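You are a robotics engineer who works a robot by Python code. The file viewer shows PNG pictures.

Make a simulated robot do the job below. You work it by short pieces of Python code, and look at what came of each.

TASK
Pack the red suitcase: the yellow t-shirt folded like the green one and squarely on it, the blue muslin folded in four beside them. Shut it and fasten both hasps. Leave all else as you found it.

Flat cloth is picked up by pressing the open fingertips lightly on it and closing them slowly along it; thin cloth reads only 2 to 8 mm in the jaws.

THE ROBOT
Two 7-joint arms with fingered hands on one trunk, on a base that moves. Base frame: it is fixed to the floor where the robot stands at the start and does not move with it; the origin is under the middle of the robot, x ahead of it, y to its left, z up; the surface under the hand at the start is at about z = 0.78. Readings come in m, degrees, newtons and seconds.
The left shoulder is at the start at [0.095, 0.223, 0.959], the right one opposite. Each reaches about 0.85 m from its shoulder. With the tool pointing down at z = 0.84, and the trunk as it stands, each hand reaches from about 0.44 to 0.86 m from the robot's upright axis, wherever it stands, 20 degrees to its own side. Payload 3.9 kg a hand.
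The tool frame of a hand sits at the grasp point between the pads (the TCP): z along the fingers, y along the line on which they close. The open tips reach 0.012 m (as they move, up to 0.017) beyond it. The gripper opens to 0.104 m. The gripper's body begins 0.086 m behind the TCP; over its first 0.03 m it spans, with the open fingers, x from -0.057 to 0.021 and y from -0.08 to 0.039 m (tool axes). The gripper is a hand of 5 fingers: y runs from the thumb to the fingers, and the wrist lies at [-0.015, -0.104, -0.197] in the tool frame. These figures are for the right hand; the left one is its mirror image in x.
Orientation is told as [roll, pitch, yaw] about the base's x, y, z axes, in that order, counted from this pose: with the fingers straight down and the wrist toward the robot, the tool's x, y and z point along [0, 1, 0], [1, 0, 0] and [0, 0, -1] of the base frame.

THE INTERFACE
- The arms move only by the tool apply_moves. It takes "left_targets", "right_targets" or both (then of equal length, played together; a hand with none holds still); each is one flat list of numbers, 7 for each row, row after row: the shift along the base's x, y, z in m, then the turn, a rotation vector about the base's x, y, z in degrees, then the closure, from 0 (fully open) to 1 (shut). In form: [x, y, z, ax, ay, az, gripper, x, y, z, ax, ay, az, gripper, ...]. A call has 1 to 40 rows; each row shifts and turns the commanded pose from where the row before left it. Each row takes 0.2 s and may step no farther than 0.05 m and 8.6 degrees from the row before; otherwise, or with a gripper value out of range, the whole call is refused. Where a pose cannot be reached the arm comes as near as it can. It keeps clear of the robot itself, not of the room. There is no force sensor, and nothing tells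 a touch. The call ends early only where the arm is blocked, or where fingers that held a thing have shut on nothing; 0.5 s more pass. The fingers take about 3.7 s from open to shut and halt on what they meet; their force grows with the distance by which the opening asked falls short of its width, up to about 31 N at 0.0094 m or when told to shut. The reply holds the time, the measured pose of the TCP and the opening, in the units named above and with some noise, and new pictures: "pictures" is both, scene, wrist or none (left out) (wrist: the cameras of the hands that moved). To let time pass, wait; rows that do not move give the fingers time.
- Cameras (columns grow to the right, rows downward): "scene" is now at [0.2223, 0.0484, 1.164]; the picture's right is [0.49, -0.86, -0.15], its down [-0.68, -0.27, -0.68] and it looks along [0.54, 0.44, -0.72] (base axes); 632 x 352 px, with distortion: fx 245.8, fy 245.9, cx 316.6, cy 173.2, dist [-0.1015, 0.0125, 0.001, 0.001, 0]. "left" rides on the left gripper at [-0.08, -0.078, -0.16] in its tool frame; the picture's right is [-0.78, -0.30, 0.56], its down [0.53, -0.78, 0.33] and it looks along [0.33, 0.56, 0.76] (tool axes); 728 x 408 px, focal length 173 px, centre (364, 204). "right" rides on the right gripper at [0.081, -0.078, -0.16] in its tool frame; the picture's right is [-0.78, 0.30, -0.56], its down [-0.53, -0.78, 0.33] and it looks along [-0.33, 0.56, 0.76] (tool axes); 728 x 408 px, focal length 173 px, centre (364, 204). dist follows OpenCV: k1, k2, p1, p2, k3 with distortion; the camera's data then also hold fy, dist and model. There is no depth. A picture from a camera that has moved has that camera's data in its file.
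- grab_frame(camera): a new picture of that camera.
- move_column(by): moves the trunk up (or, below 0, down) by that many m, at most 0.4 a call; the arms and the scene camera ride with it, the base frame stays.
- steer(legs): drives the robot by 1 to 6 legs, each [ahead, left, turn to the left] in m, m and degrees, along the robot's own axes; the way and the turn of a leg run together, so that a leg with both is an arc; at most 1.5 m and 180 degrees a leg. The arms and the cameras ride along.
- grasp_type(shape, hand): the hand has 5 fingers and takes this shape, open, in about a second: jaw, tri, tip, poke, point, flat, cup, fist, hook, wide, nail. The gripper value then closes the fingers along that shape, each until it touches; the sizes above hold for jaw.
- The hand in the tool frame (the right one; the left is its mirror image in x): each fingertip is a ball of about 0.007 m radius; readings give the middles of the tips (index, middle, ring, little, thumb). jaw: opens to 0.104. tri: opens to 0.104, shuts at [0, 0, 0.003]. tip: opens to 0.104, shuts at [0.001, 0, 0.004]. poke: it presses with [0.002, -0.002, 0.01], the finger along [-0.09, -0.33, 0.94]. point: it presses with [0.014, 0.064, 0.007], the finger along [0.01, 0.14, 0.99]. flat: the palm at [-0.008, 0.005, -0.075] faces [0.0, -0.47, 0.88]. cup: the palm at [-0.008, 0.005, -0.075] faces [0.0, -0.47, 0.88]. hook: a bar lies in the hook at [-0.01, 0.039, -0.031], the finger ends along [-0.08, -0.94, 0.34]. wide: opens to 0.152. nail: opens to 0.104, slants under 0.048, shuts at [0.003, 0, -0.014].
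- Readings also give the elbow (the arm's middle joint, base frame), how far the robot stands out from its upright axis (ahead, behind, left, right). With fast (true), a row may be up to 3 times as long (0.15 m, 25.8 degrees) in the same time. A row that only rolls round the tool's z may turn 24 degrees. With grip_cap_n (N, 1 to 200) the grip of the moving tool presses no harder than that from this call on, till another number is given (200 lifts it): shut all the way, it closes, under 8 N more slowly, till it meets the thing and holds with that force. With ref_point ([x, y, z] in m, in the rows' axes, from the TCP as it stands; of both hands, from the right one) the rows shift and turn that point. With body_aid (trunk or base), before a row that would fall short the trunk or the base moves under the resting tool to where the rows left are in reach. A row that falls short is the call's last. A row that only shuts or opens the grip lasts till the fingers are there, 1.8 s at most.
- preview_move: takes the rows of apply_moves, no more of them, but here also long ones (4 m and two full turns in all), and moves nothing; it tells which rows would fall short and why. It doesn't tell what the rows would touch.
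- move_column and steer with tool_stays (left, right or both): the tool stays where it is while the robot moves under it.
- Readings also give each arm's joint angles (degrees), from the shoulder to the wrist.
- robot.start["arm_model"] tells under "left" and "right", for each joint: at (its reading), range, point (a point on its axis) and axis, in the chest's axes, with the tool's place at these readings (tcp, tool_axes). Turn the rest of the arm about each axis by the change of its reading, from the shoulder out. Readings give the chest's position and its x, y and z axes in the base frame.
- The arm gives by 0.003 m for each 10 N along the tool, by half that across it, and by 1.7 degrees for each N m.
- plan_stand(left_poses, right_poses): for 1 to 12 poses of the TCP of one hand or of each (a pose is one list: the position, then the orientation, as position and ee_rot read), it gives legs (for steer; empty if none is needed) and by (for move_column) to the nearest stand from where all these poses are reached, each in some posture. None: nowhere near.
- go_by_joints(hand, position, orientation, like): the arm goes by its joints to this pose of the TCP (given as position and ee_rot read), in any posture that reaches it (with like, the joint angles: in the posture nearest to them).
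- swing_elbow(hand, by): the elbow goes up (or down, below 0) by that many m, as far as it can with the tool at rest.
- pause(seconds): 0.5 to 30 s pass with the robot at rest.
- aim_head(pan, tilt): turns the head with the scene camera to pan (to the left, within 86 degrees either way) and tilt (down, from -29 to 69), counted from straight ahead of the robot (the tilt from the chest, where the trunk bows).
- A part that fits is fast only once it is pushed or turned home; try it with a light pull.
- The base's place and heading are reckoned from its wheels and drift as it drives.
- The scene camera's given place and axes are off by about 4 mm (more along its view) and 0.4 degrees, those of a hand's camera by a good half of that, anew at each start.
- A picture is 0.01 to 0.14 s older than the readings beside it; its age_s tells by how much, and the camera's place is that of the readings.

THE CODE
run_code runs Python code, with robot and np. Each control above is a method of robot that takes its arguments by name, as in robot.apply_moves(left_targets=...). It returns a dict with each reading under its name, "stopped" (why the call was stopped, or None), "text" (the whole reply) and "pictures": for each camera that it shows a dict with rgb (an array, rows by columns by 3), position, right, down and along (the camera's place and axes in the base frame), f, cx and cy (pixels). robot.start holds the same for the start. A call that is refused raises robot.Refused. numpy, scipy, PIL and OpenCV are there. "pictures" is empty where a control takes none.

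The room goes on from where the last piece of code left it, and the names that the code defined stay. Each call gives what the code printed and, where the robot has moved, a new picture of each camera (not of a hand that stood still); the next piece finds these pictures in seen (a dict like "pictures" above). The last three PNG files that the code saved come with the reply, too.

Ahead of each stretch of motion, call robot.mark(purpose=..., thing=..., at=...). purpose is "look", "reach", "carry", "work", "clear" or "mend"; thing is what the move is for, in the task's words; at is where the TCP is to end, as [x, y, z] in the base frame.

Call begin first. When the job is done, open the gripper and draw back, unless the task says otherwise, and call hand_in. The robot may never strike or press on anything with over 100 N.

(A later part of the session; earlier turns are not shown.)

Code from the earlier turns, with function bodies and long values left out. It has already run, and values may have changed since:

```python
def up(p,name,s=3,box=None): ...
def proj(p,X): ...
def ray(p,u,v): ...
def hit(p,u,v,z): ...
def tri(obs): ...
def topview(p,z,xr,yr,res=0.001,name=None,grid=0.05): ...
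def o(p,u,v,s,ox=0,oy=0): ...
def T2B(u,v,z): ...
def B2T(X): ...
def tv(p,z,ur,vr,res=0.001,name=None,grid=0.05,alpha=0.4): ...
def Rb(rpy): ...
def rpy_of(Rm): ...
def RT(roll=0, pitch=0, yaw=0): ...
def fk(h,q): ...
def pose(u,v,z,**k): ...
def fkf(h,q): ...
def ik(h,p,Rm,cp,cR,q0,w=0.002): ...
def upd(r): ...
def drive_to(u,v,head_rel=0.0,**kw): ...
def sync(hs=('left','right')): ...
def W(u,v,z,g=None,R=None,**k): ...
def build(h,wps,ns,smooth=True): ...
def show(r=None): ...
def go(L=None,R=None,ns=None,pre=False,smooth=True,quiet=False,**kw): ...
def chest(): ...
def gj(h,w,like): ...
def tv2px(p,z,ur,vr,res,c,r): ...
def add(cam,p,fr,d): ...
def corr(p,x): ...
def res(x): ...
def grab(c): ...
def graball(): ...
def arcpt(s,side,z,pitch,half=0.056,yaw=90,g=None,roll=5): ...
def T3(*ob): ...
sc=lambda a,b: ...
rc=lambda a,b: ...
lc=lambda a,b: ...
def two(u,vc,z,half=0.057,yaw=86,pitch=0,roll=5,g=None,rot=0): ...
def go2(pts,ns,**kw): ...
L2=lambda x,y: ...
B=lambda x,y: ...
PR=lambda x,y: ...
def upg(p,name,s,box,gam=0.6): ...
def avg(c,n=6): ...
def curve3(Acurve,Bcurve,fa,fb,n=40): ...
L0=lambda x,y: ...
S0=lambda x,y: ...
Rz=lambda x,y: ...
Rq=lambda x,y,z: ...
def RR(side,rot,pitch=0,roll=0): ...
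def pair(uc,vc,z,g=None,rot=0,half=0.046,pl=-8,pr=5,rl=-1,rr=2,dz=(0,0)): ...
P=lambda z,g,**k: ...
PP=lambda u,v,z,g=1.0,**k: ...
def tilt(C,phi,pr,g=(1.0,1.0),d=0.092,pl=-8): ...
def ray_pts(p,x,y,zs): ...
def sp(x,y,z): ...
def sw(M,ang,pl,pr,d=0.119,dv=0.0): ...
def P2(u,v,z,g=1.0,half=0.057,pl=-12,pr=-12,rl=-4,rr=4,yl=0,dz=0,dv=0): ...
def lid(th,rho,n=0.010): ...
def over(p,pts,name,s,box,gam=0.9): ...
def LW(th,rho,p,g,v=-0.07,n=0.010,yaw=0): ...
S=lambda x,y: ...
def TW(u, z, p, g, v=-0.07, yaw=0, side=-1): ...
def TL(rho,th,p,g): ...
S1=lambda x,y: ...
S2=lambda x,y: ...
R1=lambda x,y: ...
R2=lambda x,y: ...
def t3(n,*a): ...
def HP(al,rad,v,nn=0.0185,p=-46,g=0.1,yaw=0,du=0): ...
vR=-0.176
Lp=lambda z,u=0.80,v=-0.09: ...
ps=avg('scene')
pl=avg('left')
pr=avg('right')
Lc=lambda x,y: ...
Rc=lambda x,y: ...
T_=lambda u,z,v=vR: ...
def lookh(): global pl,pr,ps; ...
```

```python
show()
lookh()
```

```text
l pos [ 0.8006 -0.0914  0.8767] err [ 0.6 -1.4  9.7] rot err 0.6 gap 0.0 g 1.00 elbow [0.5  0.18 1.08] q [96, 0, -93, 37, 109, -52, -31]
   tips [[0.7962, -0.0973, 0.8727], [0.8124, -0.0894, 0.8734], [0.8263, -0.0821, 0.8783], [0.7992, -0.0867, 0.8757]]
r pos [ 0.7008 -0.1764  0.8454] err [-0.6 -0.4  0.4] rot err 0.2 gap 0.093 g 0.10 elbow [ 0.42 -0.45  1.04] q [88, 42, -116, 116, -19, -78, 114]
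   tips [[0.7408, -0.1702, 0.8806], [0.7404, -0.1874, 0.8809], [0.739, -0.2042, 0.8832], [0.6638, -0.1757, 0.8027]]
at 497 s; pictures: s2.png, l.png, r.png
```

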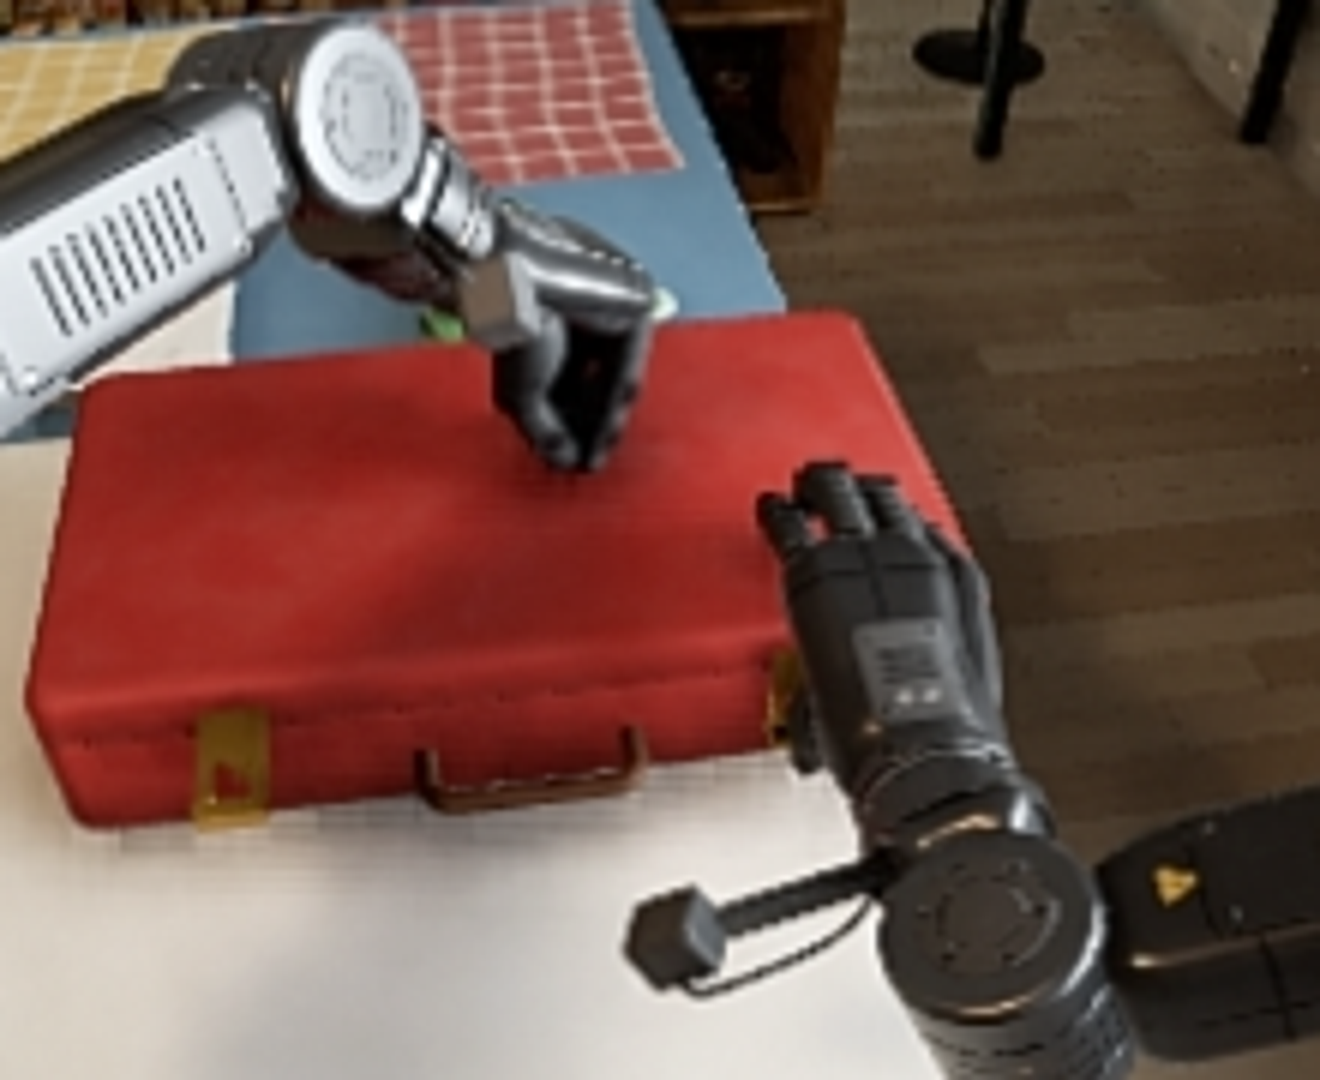

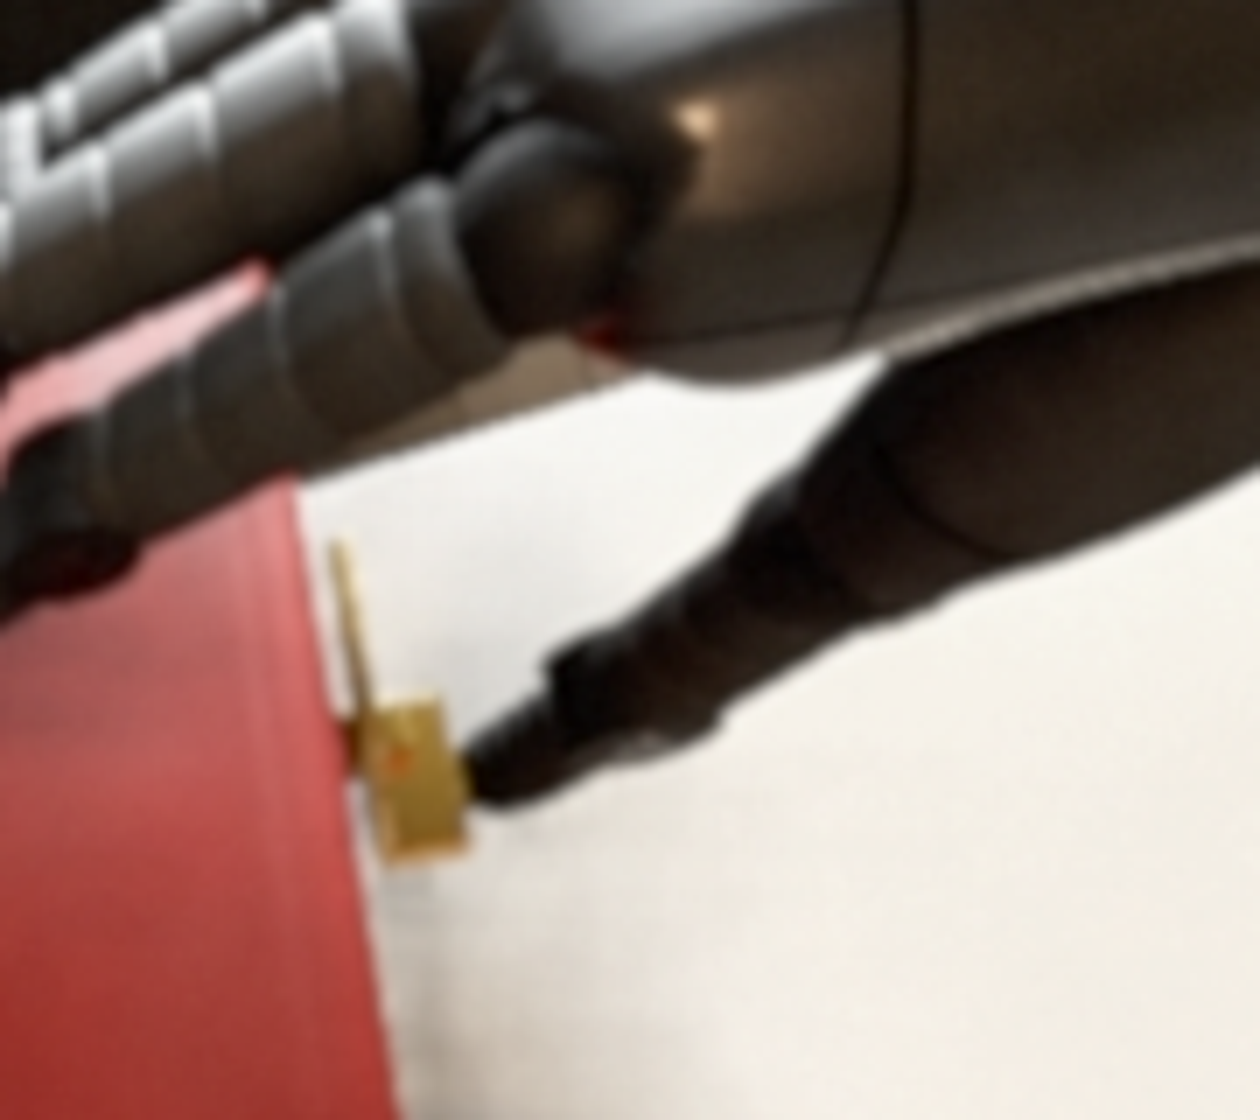

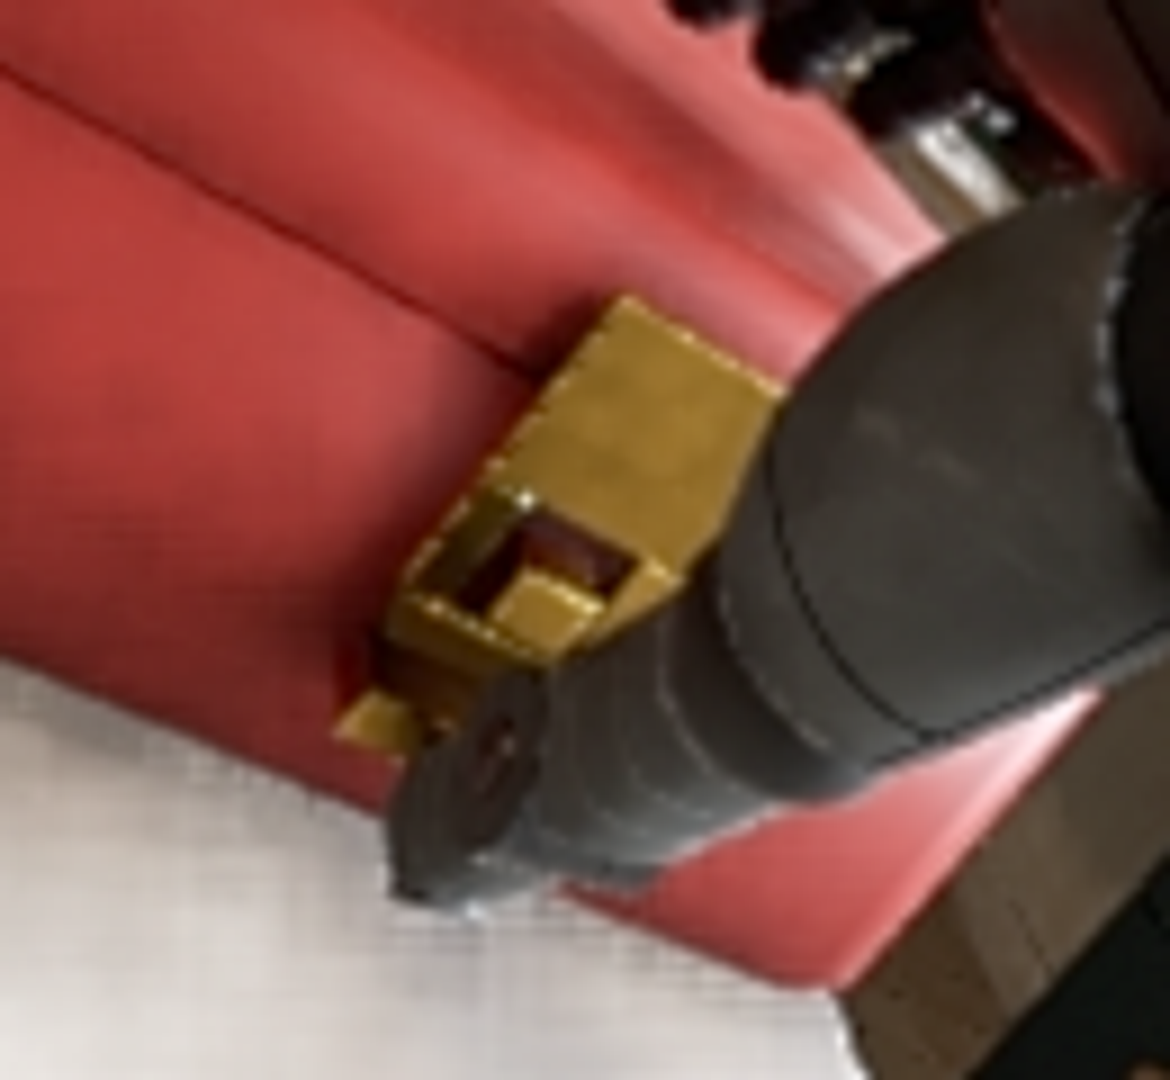

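```python
pr0=pr; pl0=pl; ps0=ps
robot.mark(purpose="work",thing="right hasp",at=list(T_(0.6695,0.8035)[0]))
r=go(None,[T_(0.6695,0.8035)],[3])
lookh()
```

```text
t 498.0
l pos [ 0.8001 -0.0912  0.8768] err [ 0.1 -1.2  9.8] rot err 0.6 gap 0.0 g 1.00 elbow [0.5  0.18 1.08] q [96, 0, -93, 37, 109, -52, -31]
   tips [[0.797, -0.0968, 0.8728], [0.8119, -0.0892, 0.8735], [0.8258, -0.0819, 0.8784], [0.7988, -0.0863, 0.8745]]
r pos [ 0.7033 -0.1764  0.8457] err [-2.1 -0.4  0.7] rot err 0.5 gap 0.0927 g 0.10 elbow [ 0.42 -0.45  1.04] q [88, 42, -116, 116, -18, -77, 114]
   tips [[0.7435, -0.1701, 0.8806], [0.7432, -0.1873, 0.8809], [0.7419, -0.2041, 0.8833], [0.6646, -0.1765, 0.8029]]
at 498 s; pictures: scene, s2.png, l.png, r.png
```

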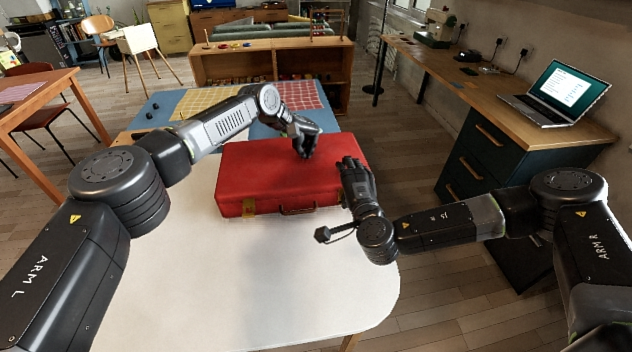

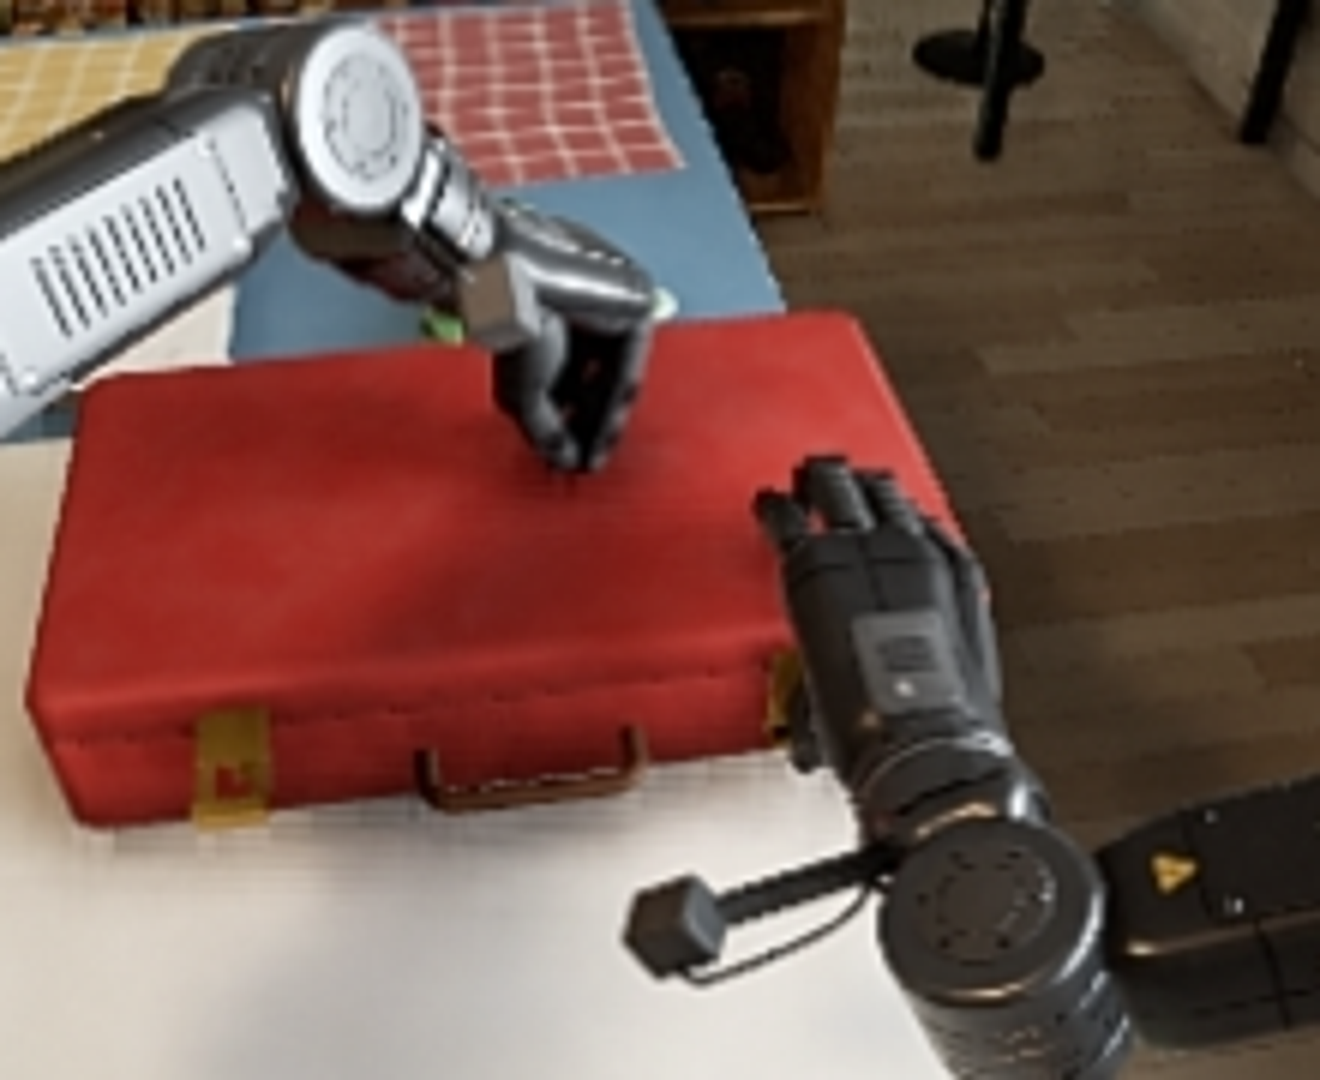

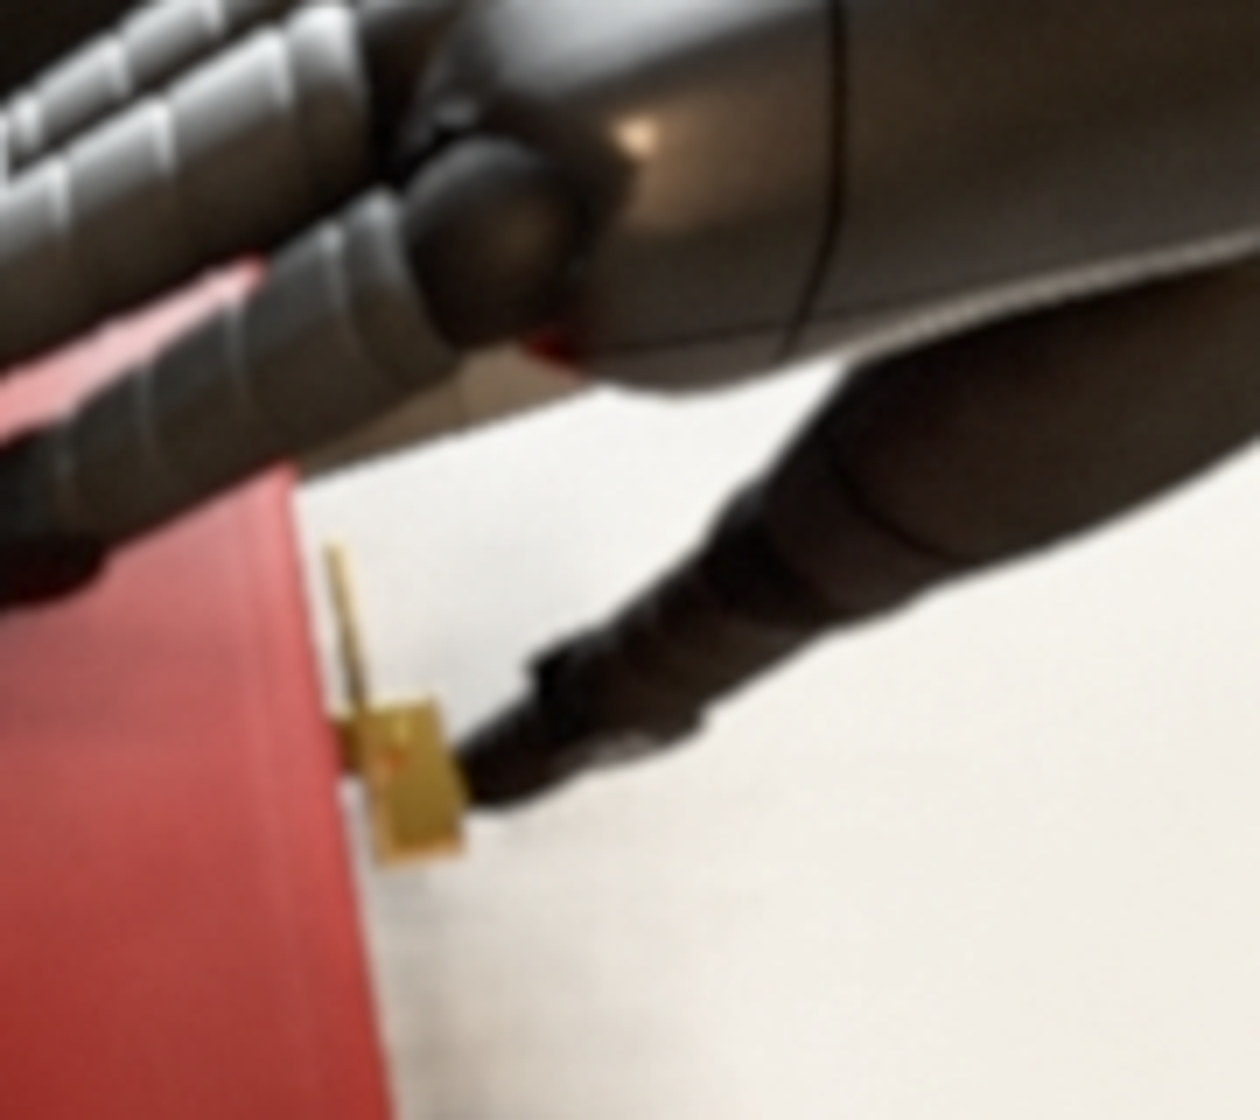

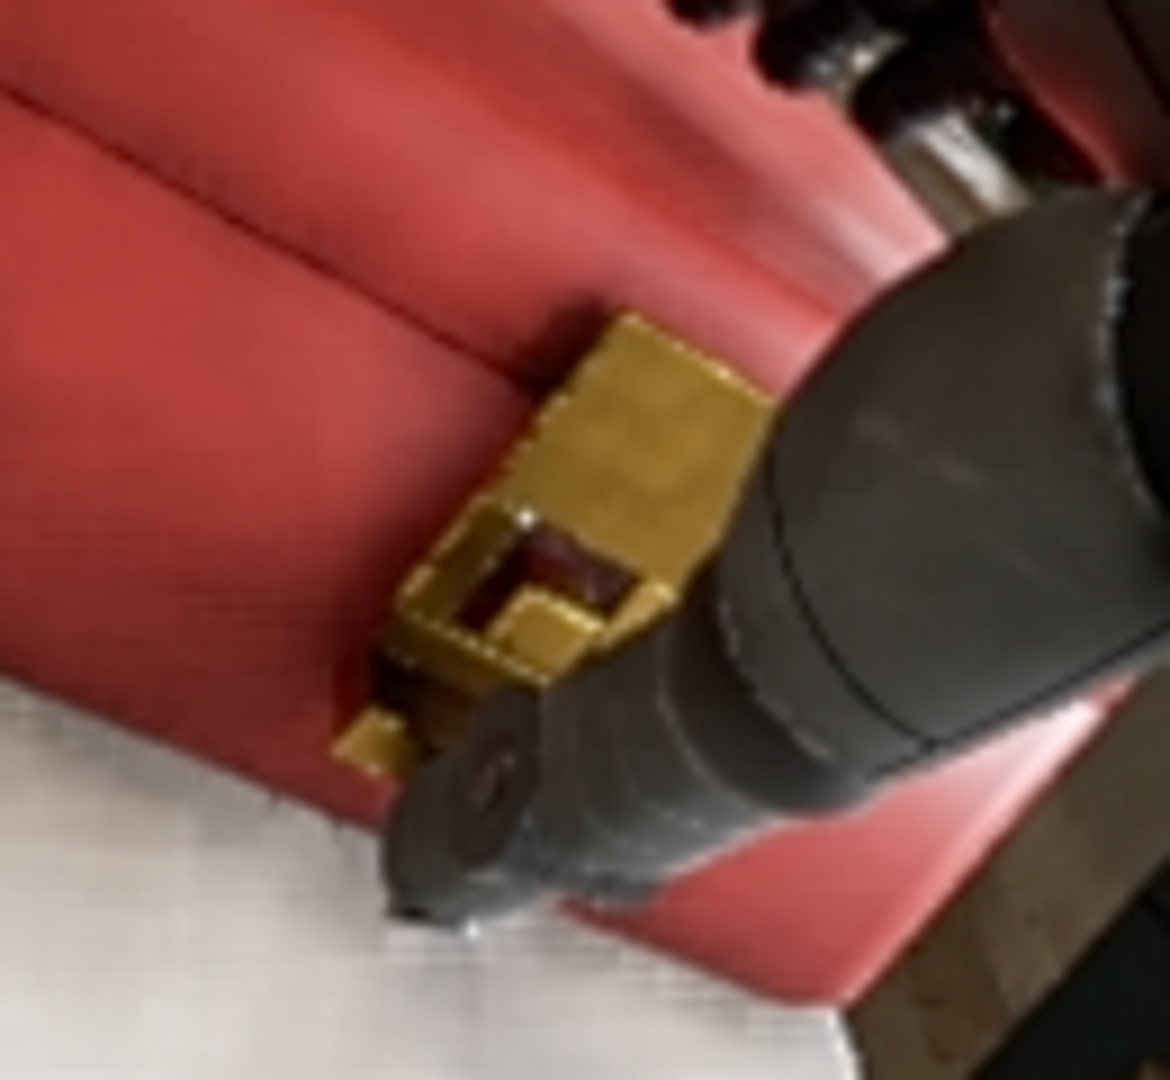

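```python
print(B2T(pl['position']).round(4),B2T(pr['position']).round(4))
upg(pl,'l.png',16,(470,125,530,195),0.8); upg(pr,'r.png',14,(315,225,395,305),0.7)
```

```text
[ 0.6829 -0.0571  1.0299] [ 0.5376 -0.0972  0.9019]
at 498 s; pictures: l.png, r.png
```

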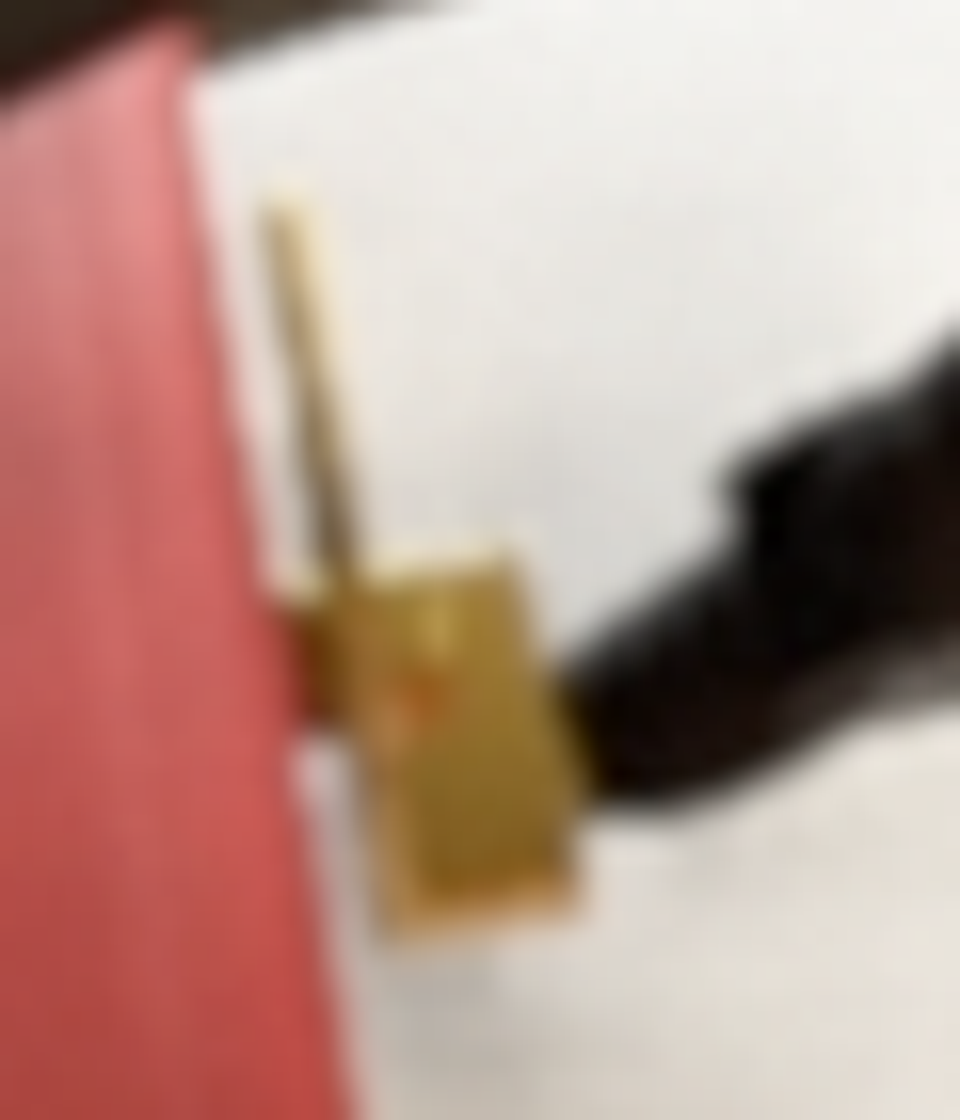

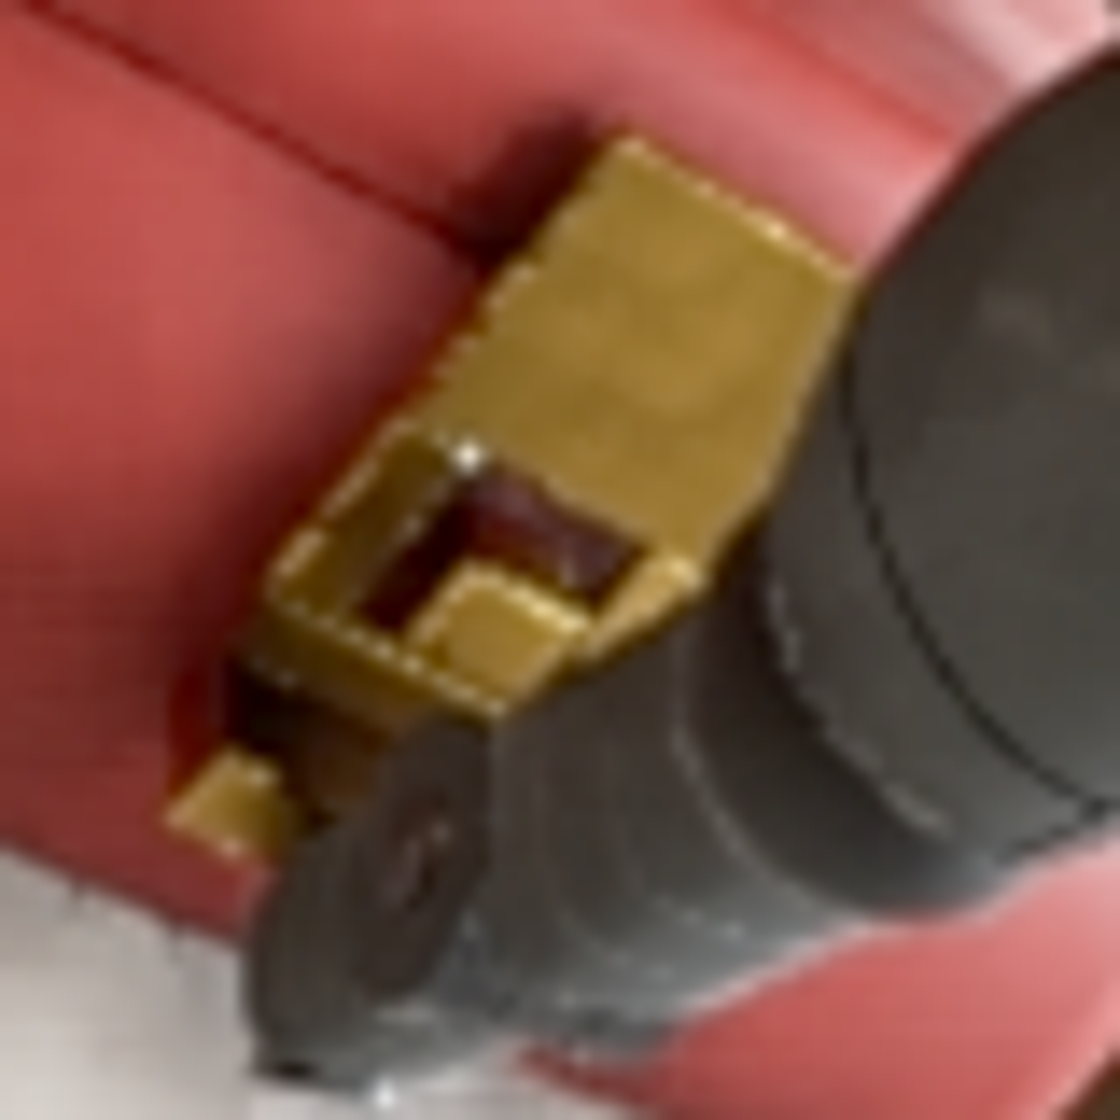

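```python
pl1=pl; pr1=pr
robot.mark(purpose="work",thing="right hasp",at=list(T_(0.675,0.8035)[0]))
r=go(None,[T_(0.675,0.8035)],[3])
lookh()
upg(pl,'l.png',16,(470,125,530,195),0.8); upg(pr,'r.png',14,(315,225,395,305),0.7)
```

```text
t 499.2
l pos [ 0.8011 -0.0904  0.8769] err [ 1.1 -0.4  9.9] rot err 0.7 gap 0.0 g 1.00 elbow [0.5  0.18 1.08] q [96, 0, -93, 37, 109, -51, -31]
   tips [[0.7981, -0.0959, 0.8728], [0.8129, -0.0883, 0.8736], [0.8268, -0.081, 0.8786], [0.7998, -0.0855, 0.8746]]
r pos [ 0.7063 -0.1757  0.845 ] err [-4.6  0.3 -0. ] rot err 1.0 gap 0.0927 g 0.10 elbow [ 0.42 -0.45  1.04] q [88, 42, -116, 115, -18, -76, 113]
   tips [[0.7469, -0.1694, 0.8795], [0.7465, -0.1866, 0.8798], [0.7452, -0.2034, 0.8823], [0.6667, -0.1769, 0.8028]]
at 499 s; pictures: scene, s2.png, l.png, r.png
```

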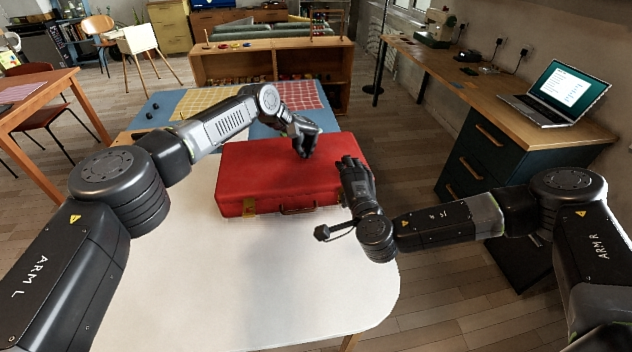

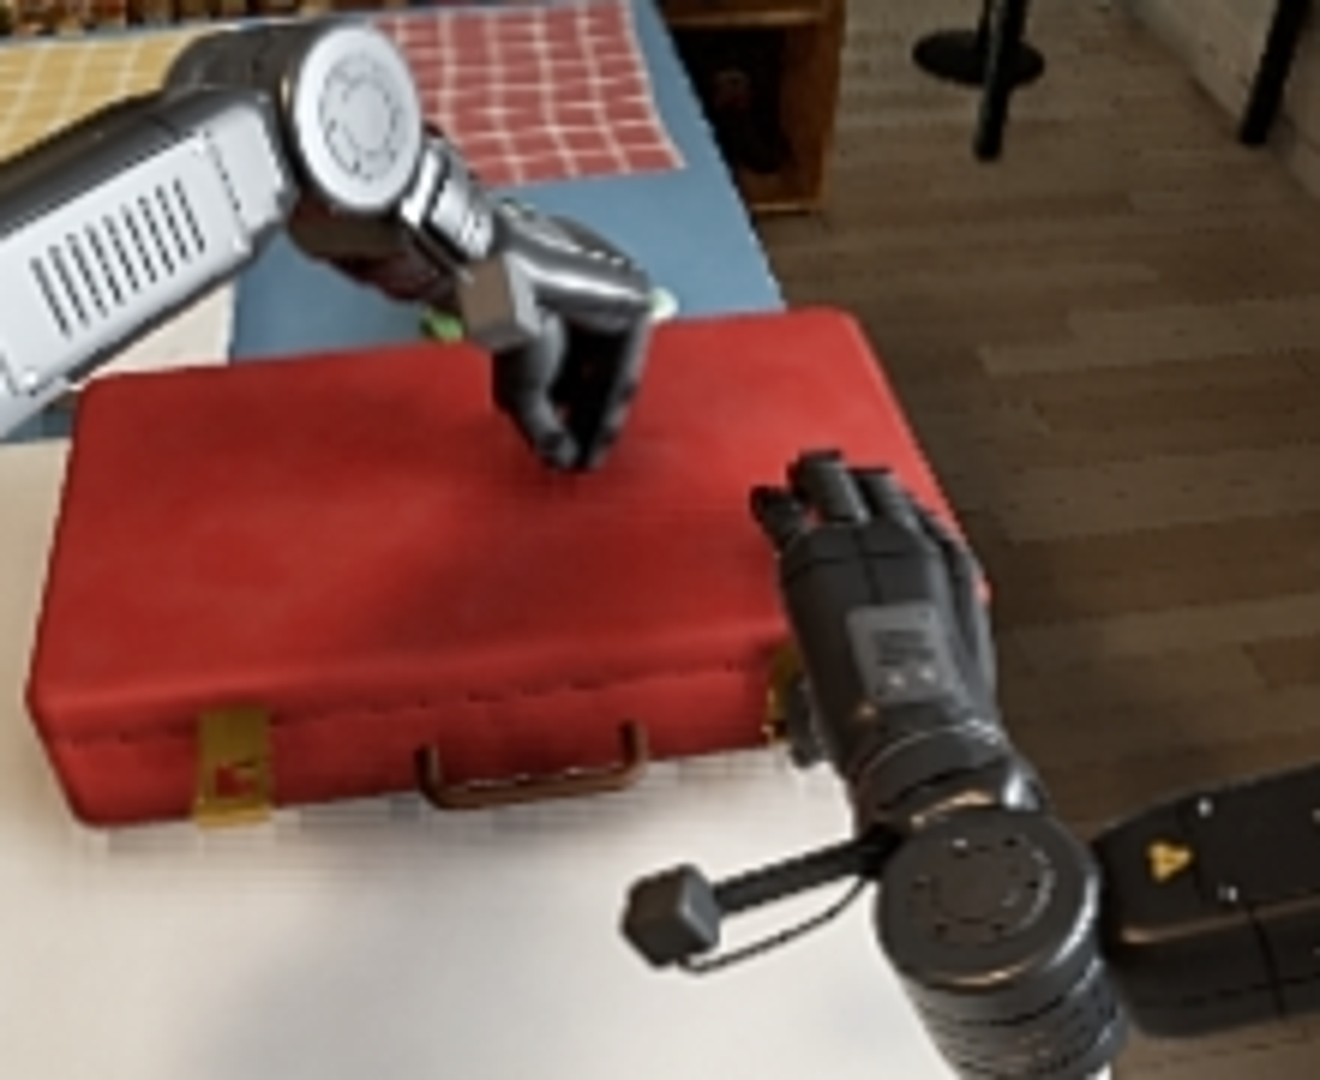

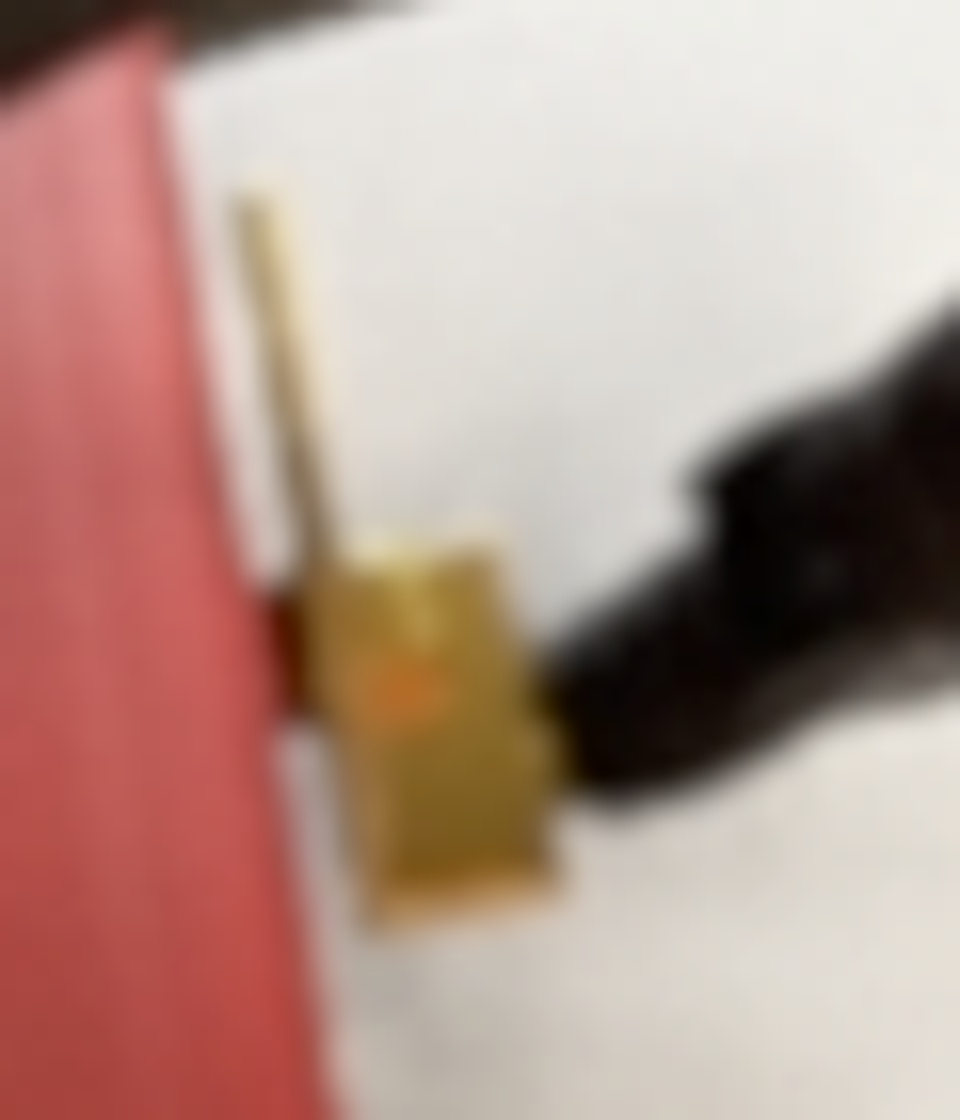

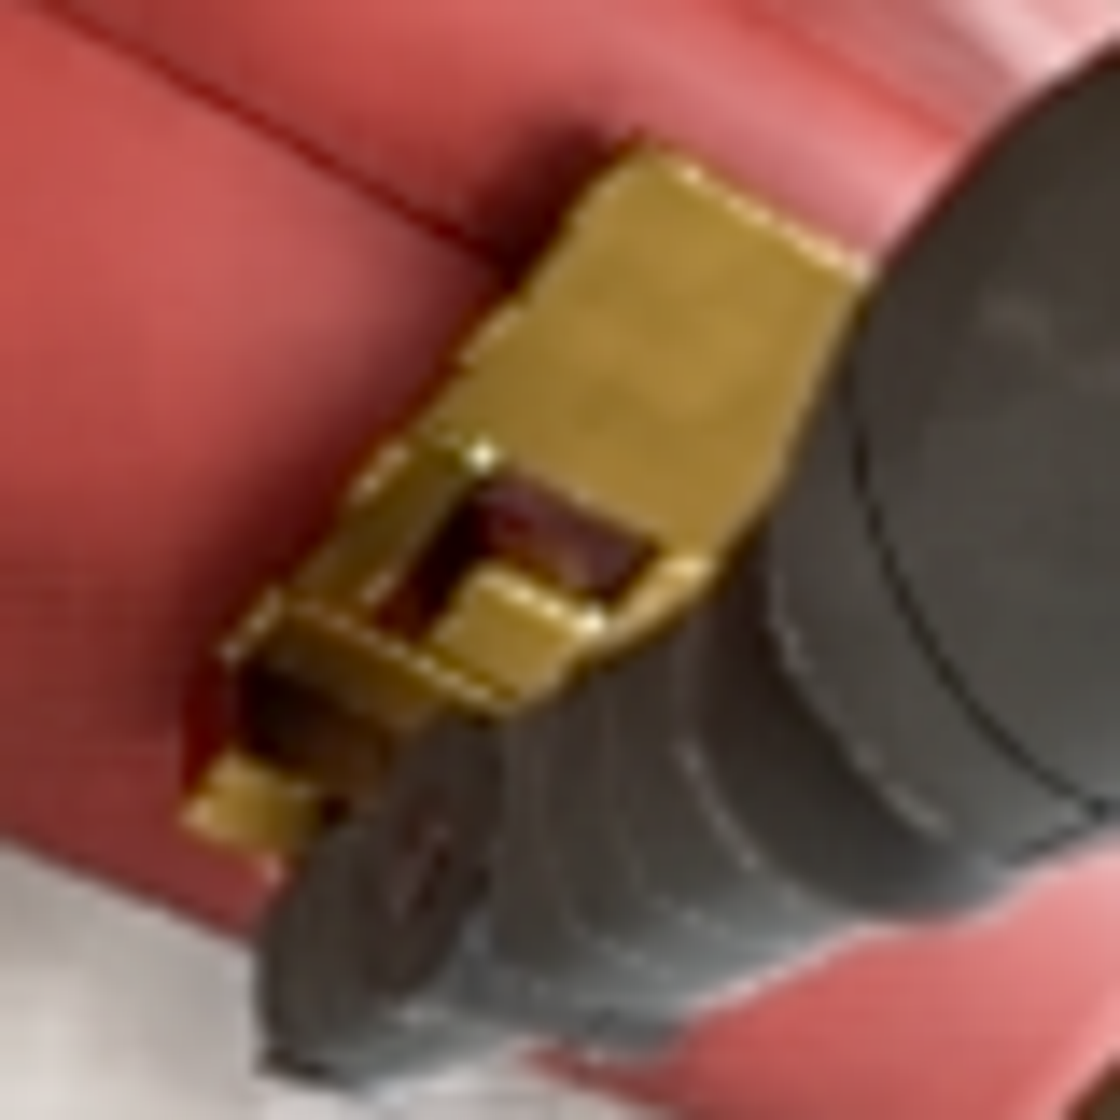

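```python
print('table far edge',B2T(hit(*o(ps,20,445,6,210,80),0.78)).round(3))
vL=0.063
LL=lambda z,u=0.83,v=0.105:W(u,v,z,1.0,yaw=-62,pitch=-3)
Lw=[Lp(0.872),Lp(0.895,0.803,-0.08),LL(0.90,0.82,0.04),LL(0.888)]
Rw=[T_(0.658,0.8045),T_(0.642,0.818),T_(0.633,0.85,-0.165),T_(0.632,0.872,-0.14)]
r=go(Lw,Rw,[2,2,4,3],pre=True)
```

```text
table far edge [0.967 0.215 0.78 ]
left rows 11 max step 0.038 m 0.0 deg
right rows 11 max step 0.013 m 0.0 deg
every row is in reach
left fingertips at the last pose, as now bent (base frame): [[0.758, 0.343, 0.884], [0.77, 0.355, 0.885], [0.781, 0.366, 0.889], [0.793, 0.376, 0.902], [0.757, 0.354, 0.886]]
right fingertips at the last pose, as now bent (base frame): [[0.715, 0.085, 0.949], [0.72, 0.069, 0.949], [0.724, 0.052, 0.952], [0.715, 0.034, 0.963], [0.642, 0.055, 0.87]]
at 499 s; pictures: scene
```

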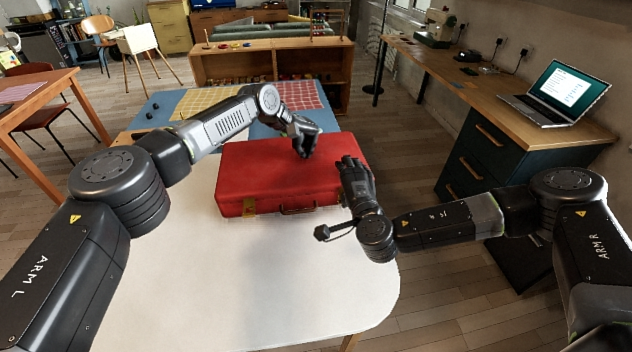

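```python
robot.mark(purpose="reach",thing="left hasp",at=list(TW(0.633,0.874,-46,0.1,v=vL)[0]))
r=go(Lw,Rw,[2,2,4,3])
ps=avg('scene'); pl=avg('left'); pr=avg('right')
upg(ps,'s2.png',6,(190,80,410,260),0.9); upg(pl,'l.png',2,(0,0,728,408),0.8); upg(pr,'r.png',5,(200,170,460,408),0.8)
```

```text
t 502.5
l pos [0.8298 0.1057 0.8884] err [-0.2  0.7  0.4] rot err 0.2 gap 0.0 g 1.00 elbow [0.49 0.29 1.08] q [96, 19, -88, 39, 114, -61, -50]
   tips [[0.8268, 0.0982, 0.8836], [0.8417, 0.1072, 0.8849], [0.8555, 0.1149, 0.89], [0.828, 0.1098, 0.8866]]
r pos [ 0.6684 -0.1394  0.9132] err [ 0.5  0.6 -0.3] rot err 0.3 gap 0.0939 g 0.10 elbow [ 0.43 -0.44  1.07] q [94, 39, -112, 127, -10, -88, 107]
   tips [[0.7083, -0.1331, 0.9485], [0.7079, -0.1503, 0.9488], [0.7065, -0.1671, 0.9512], [0.6327, -0.139, 0.871]]
at 502 s; pictures: scene, right, left, s2.png, l.png, r.png
```

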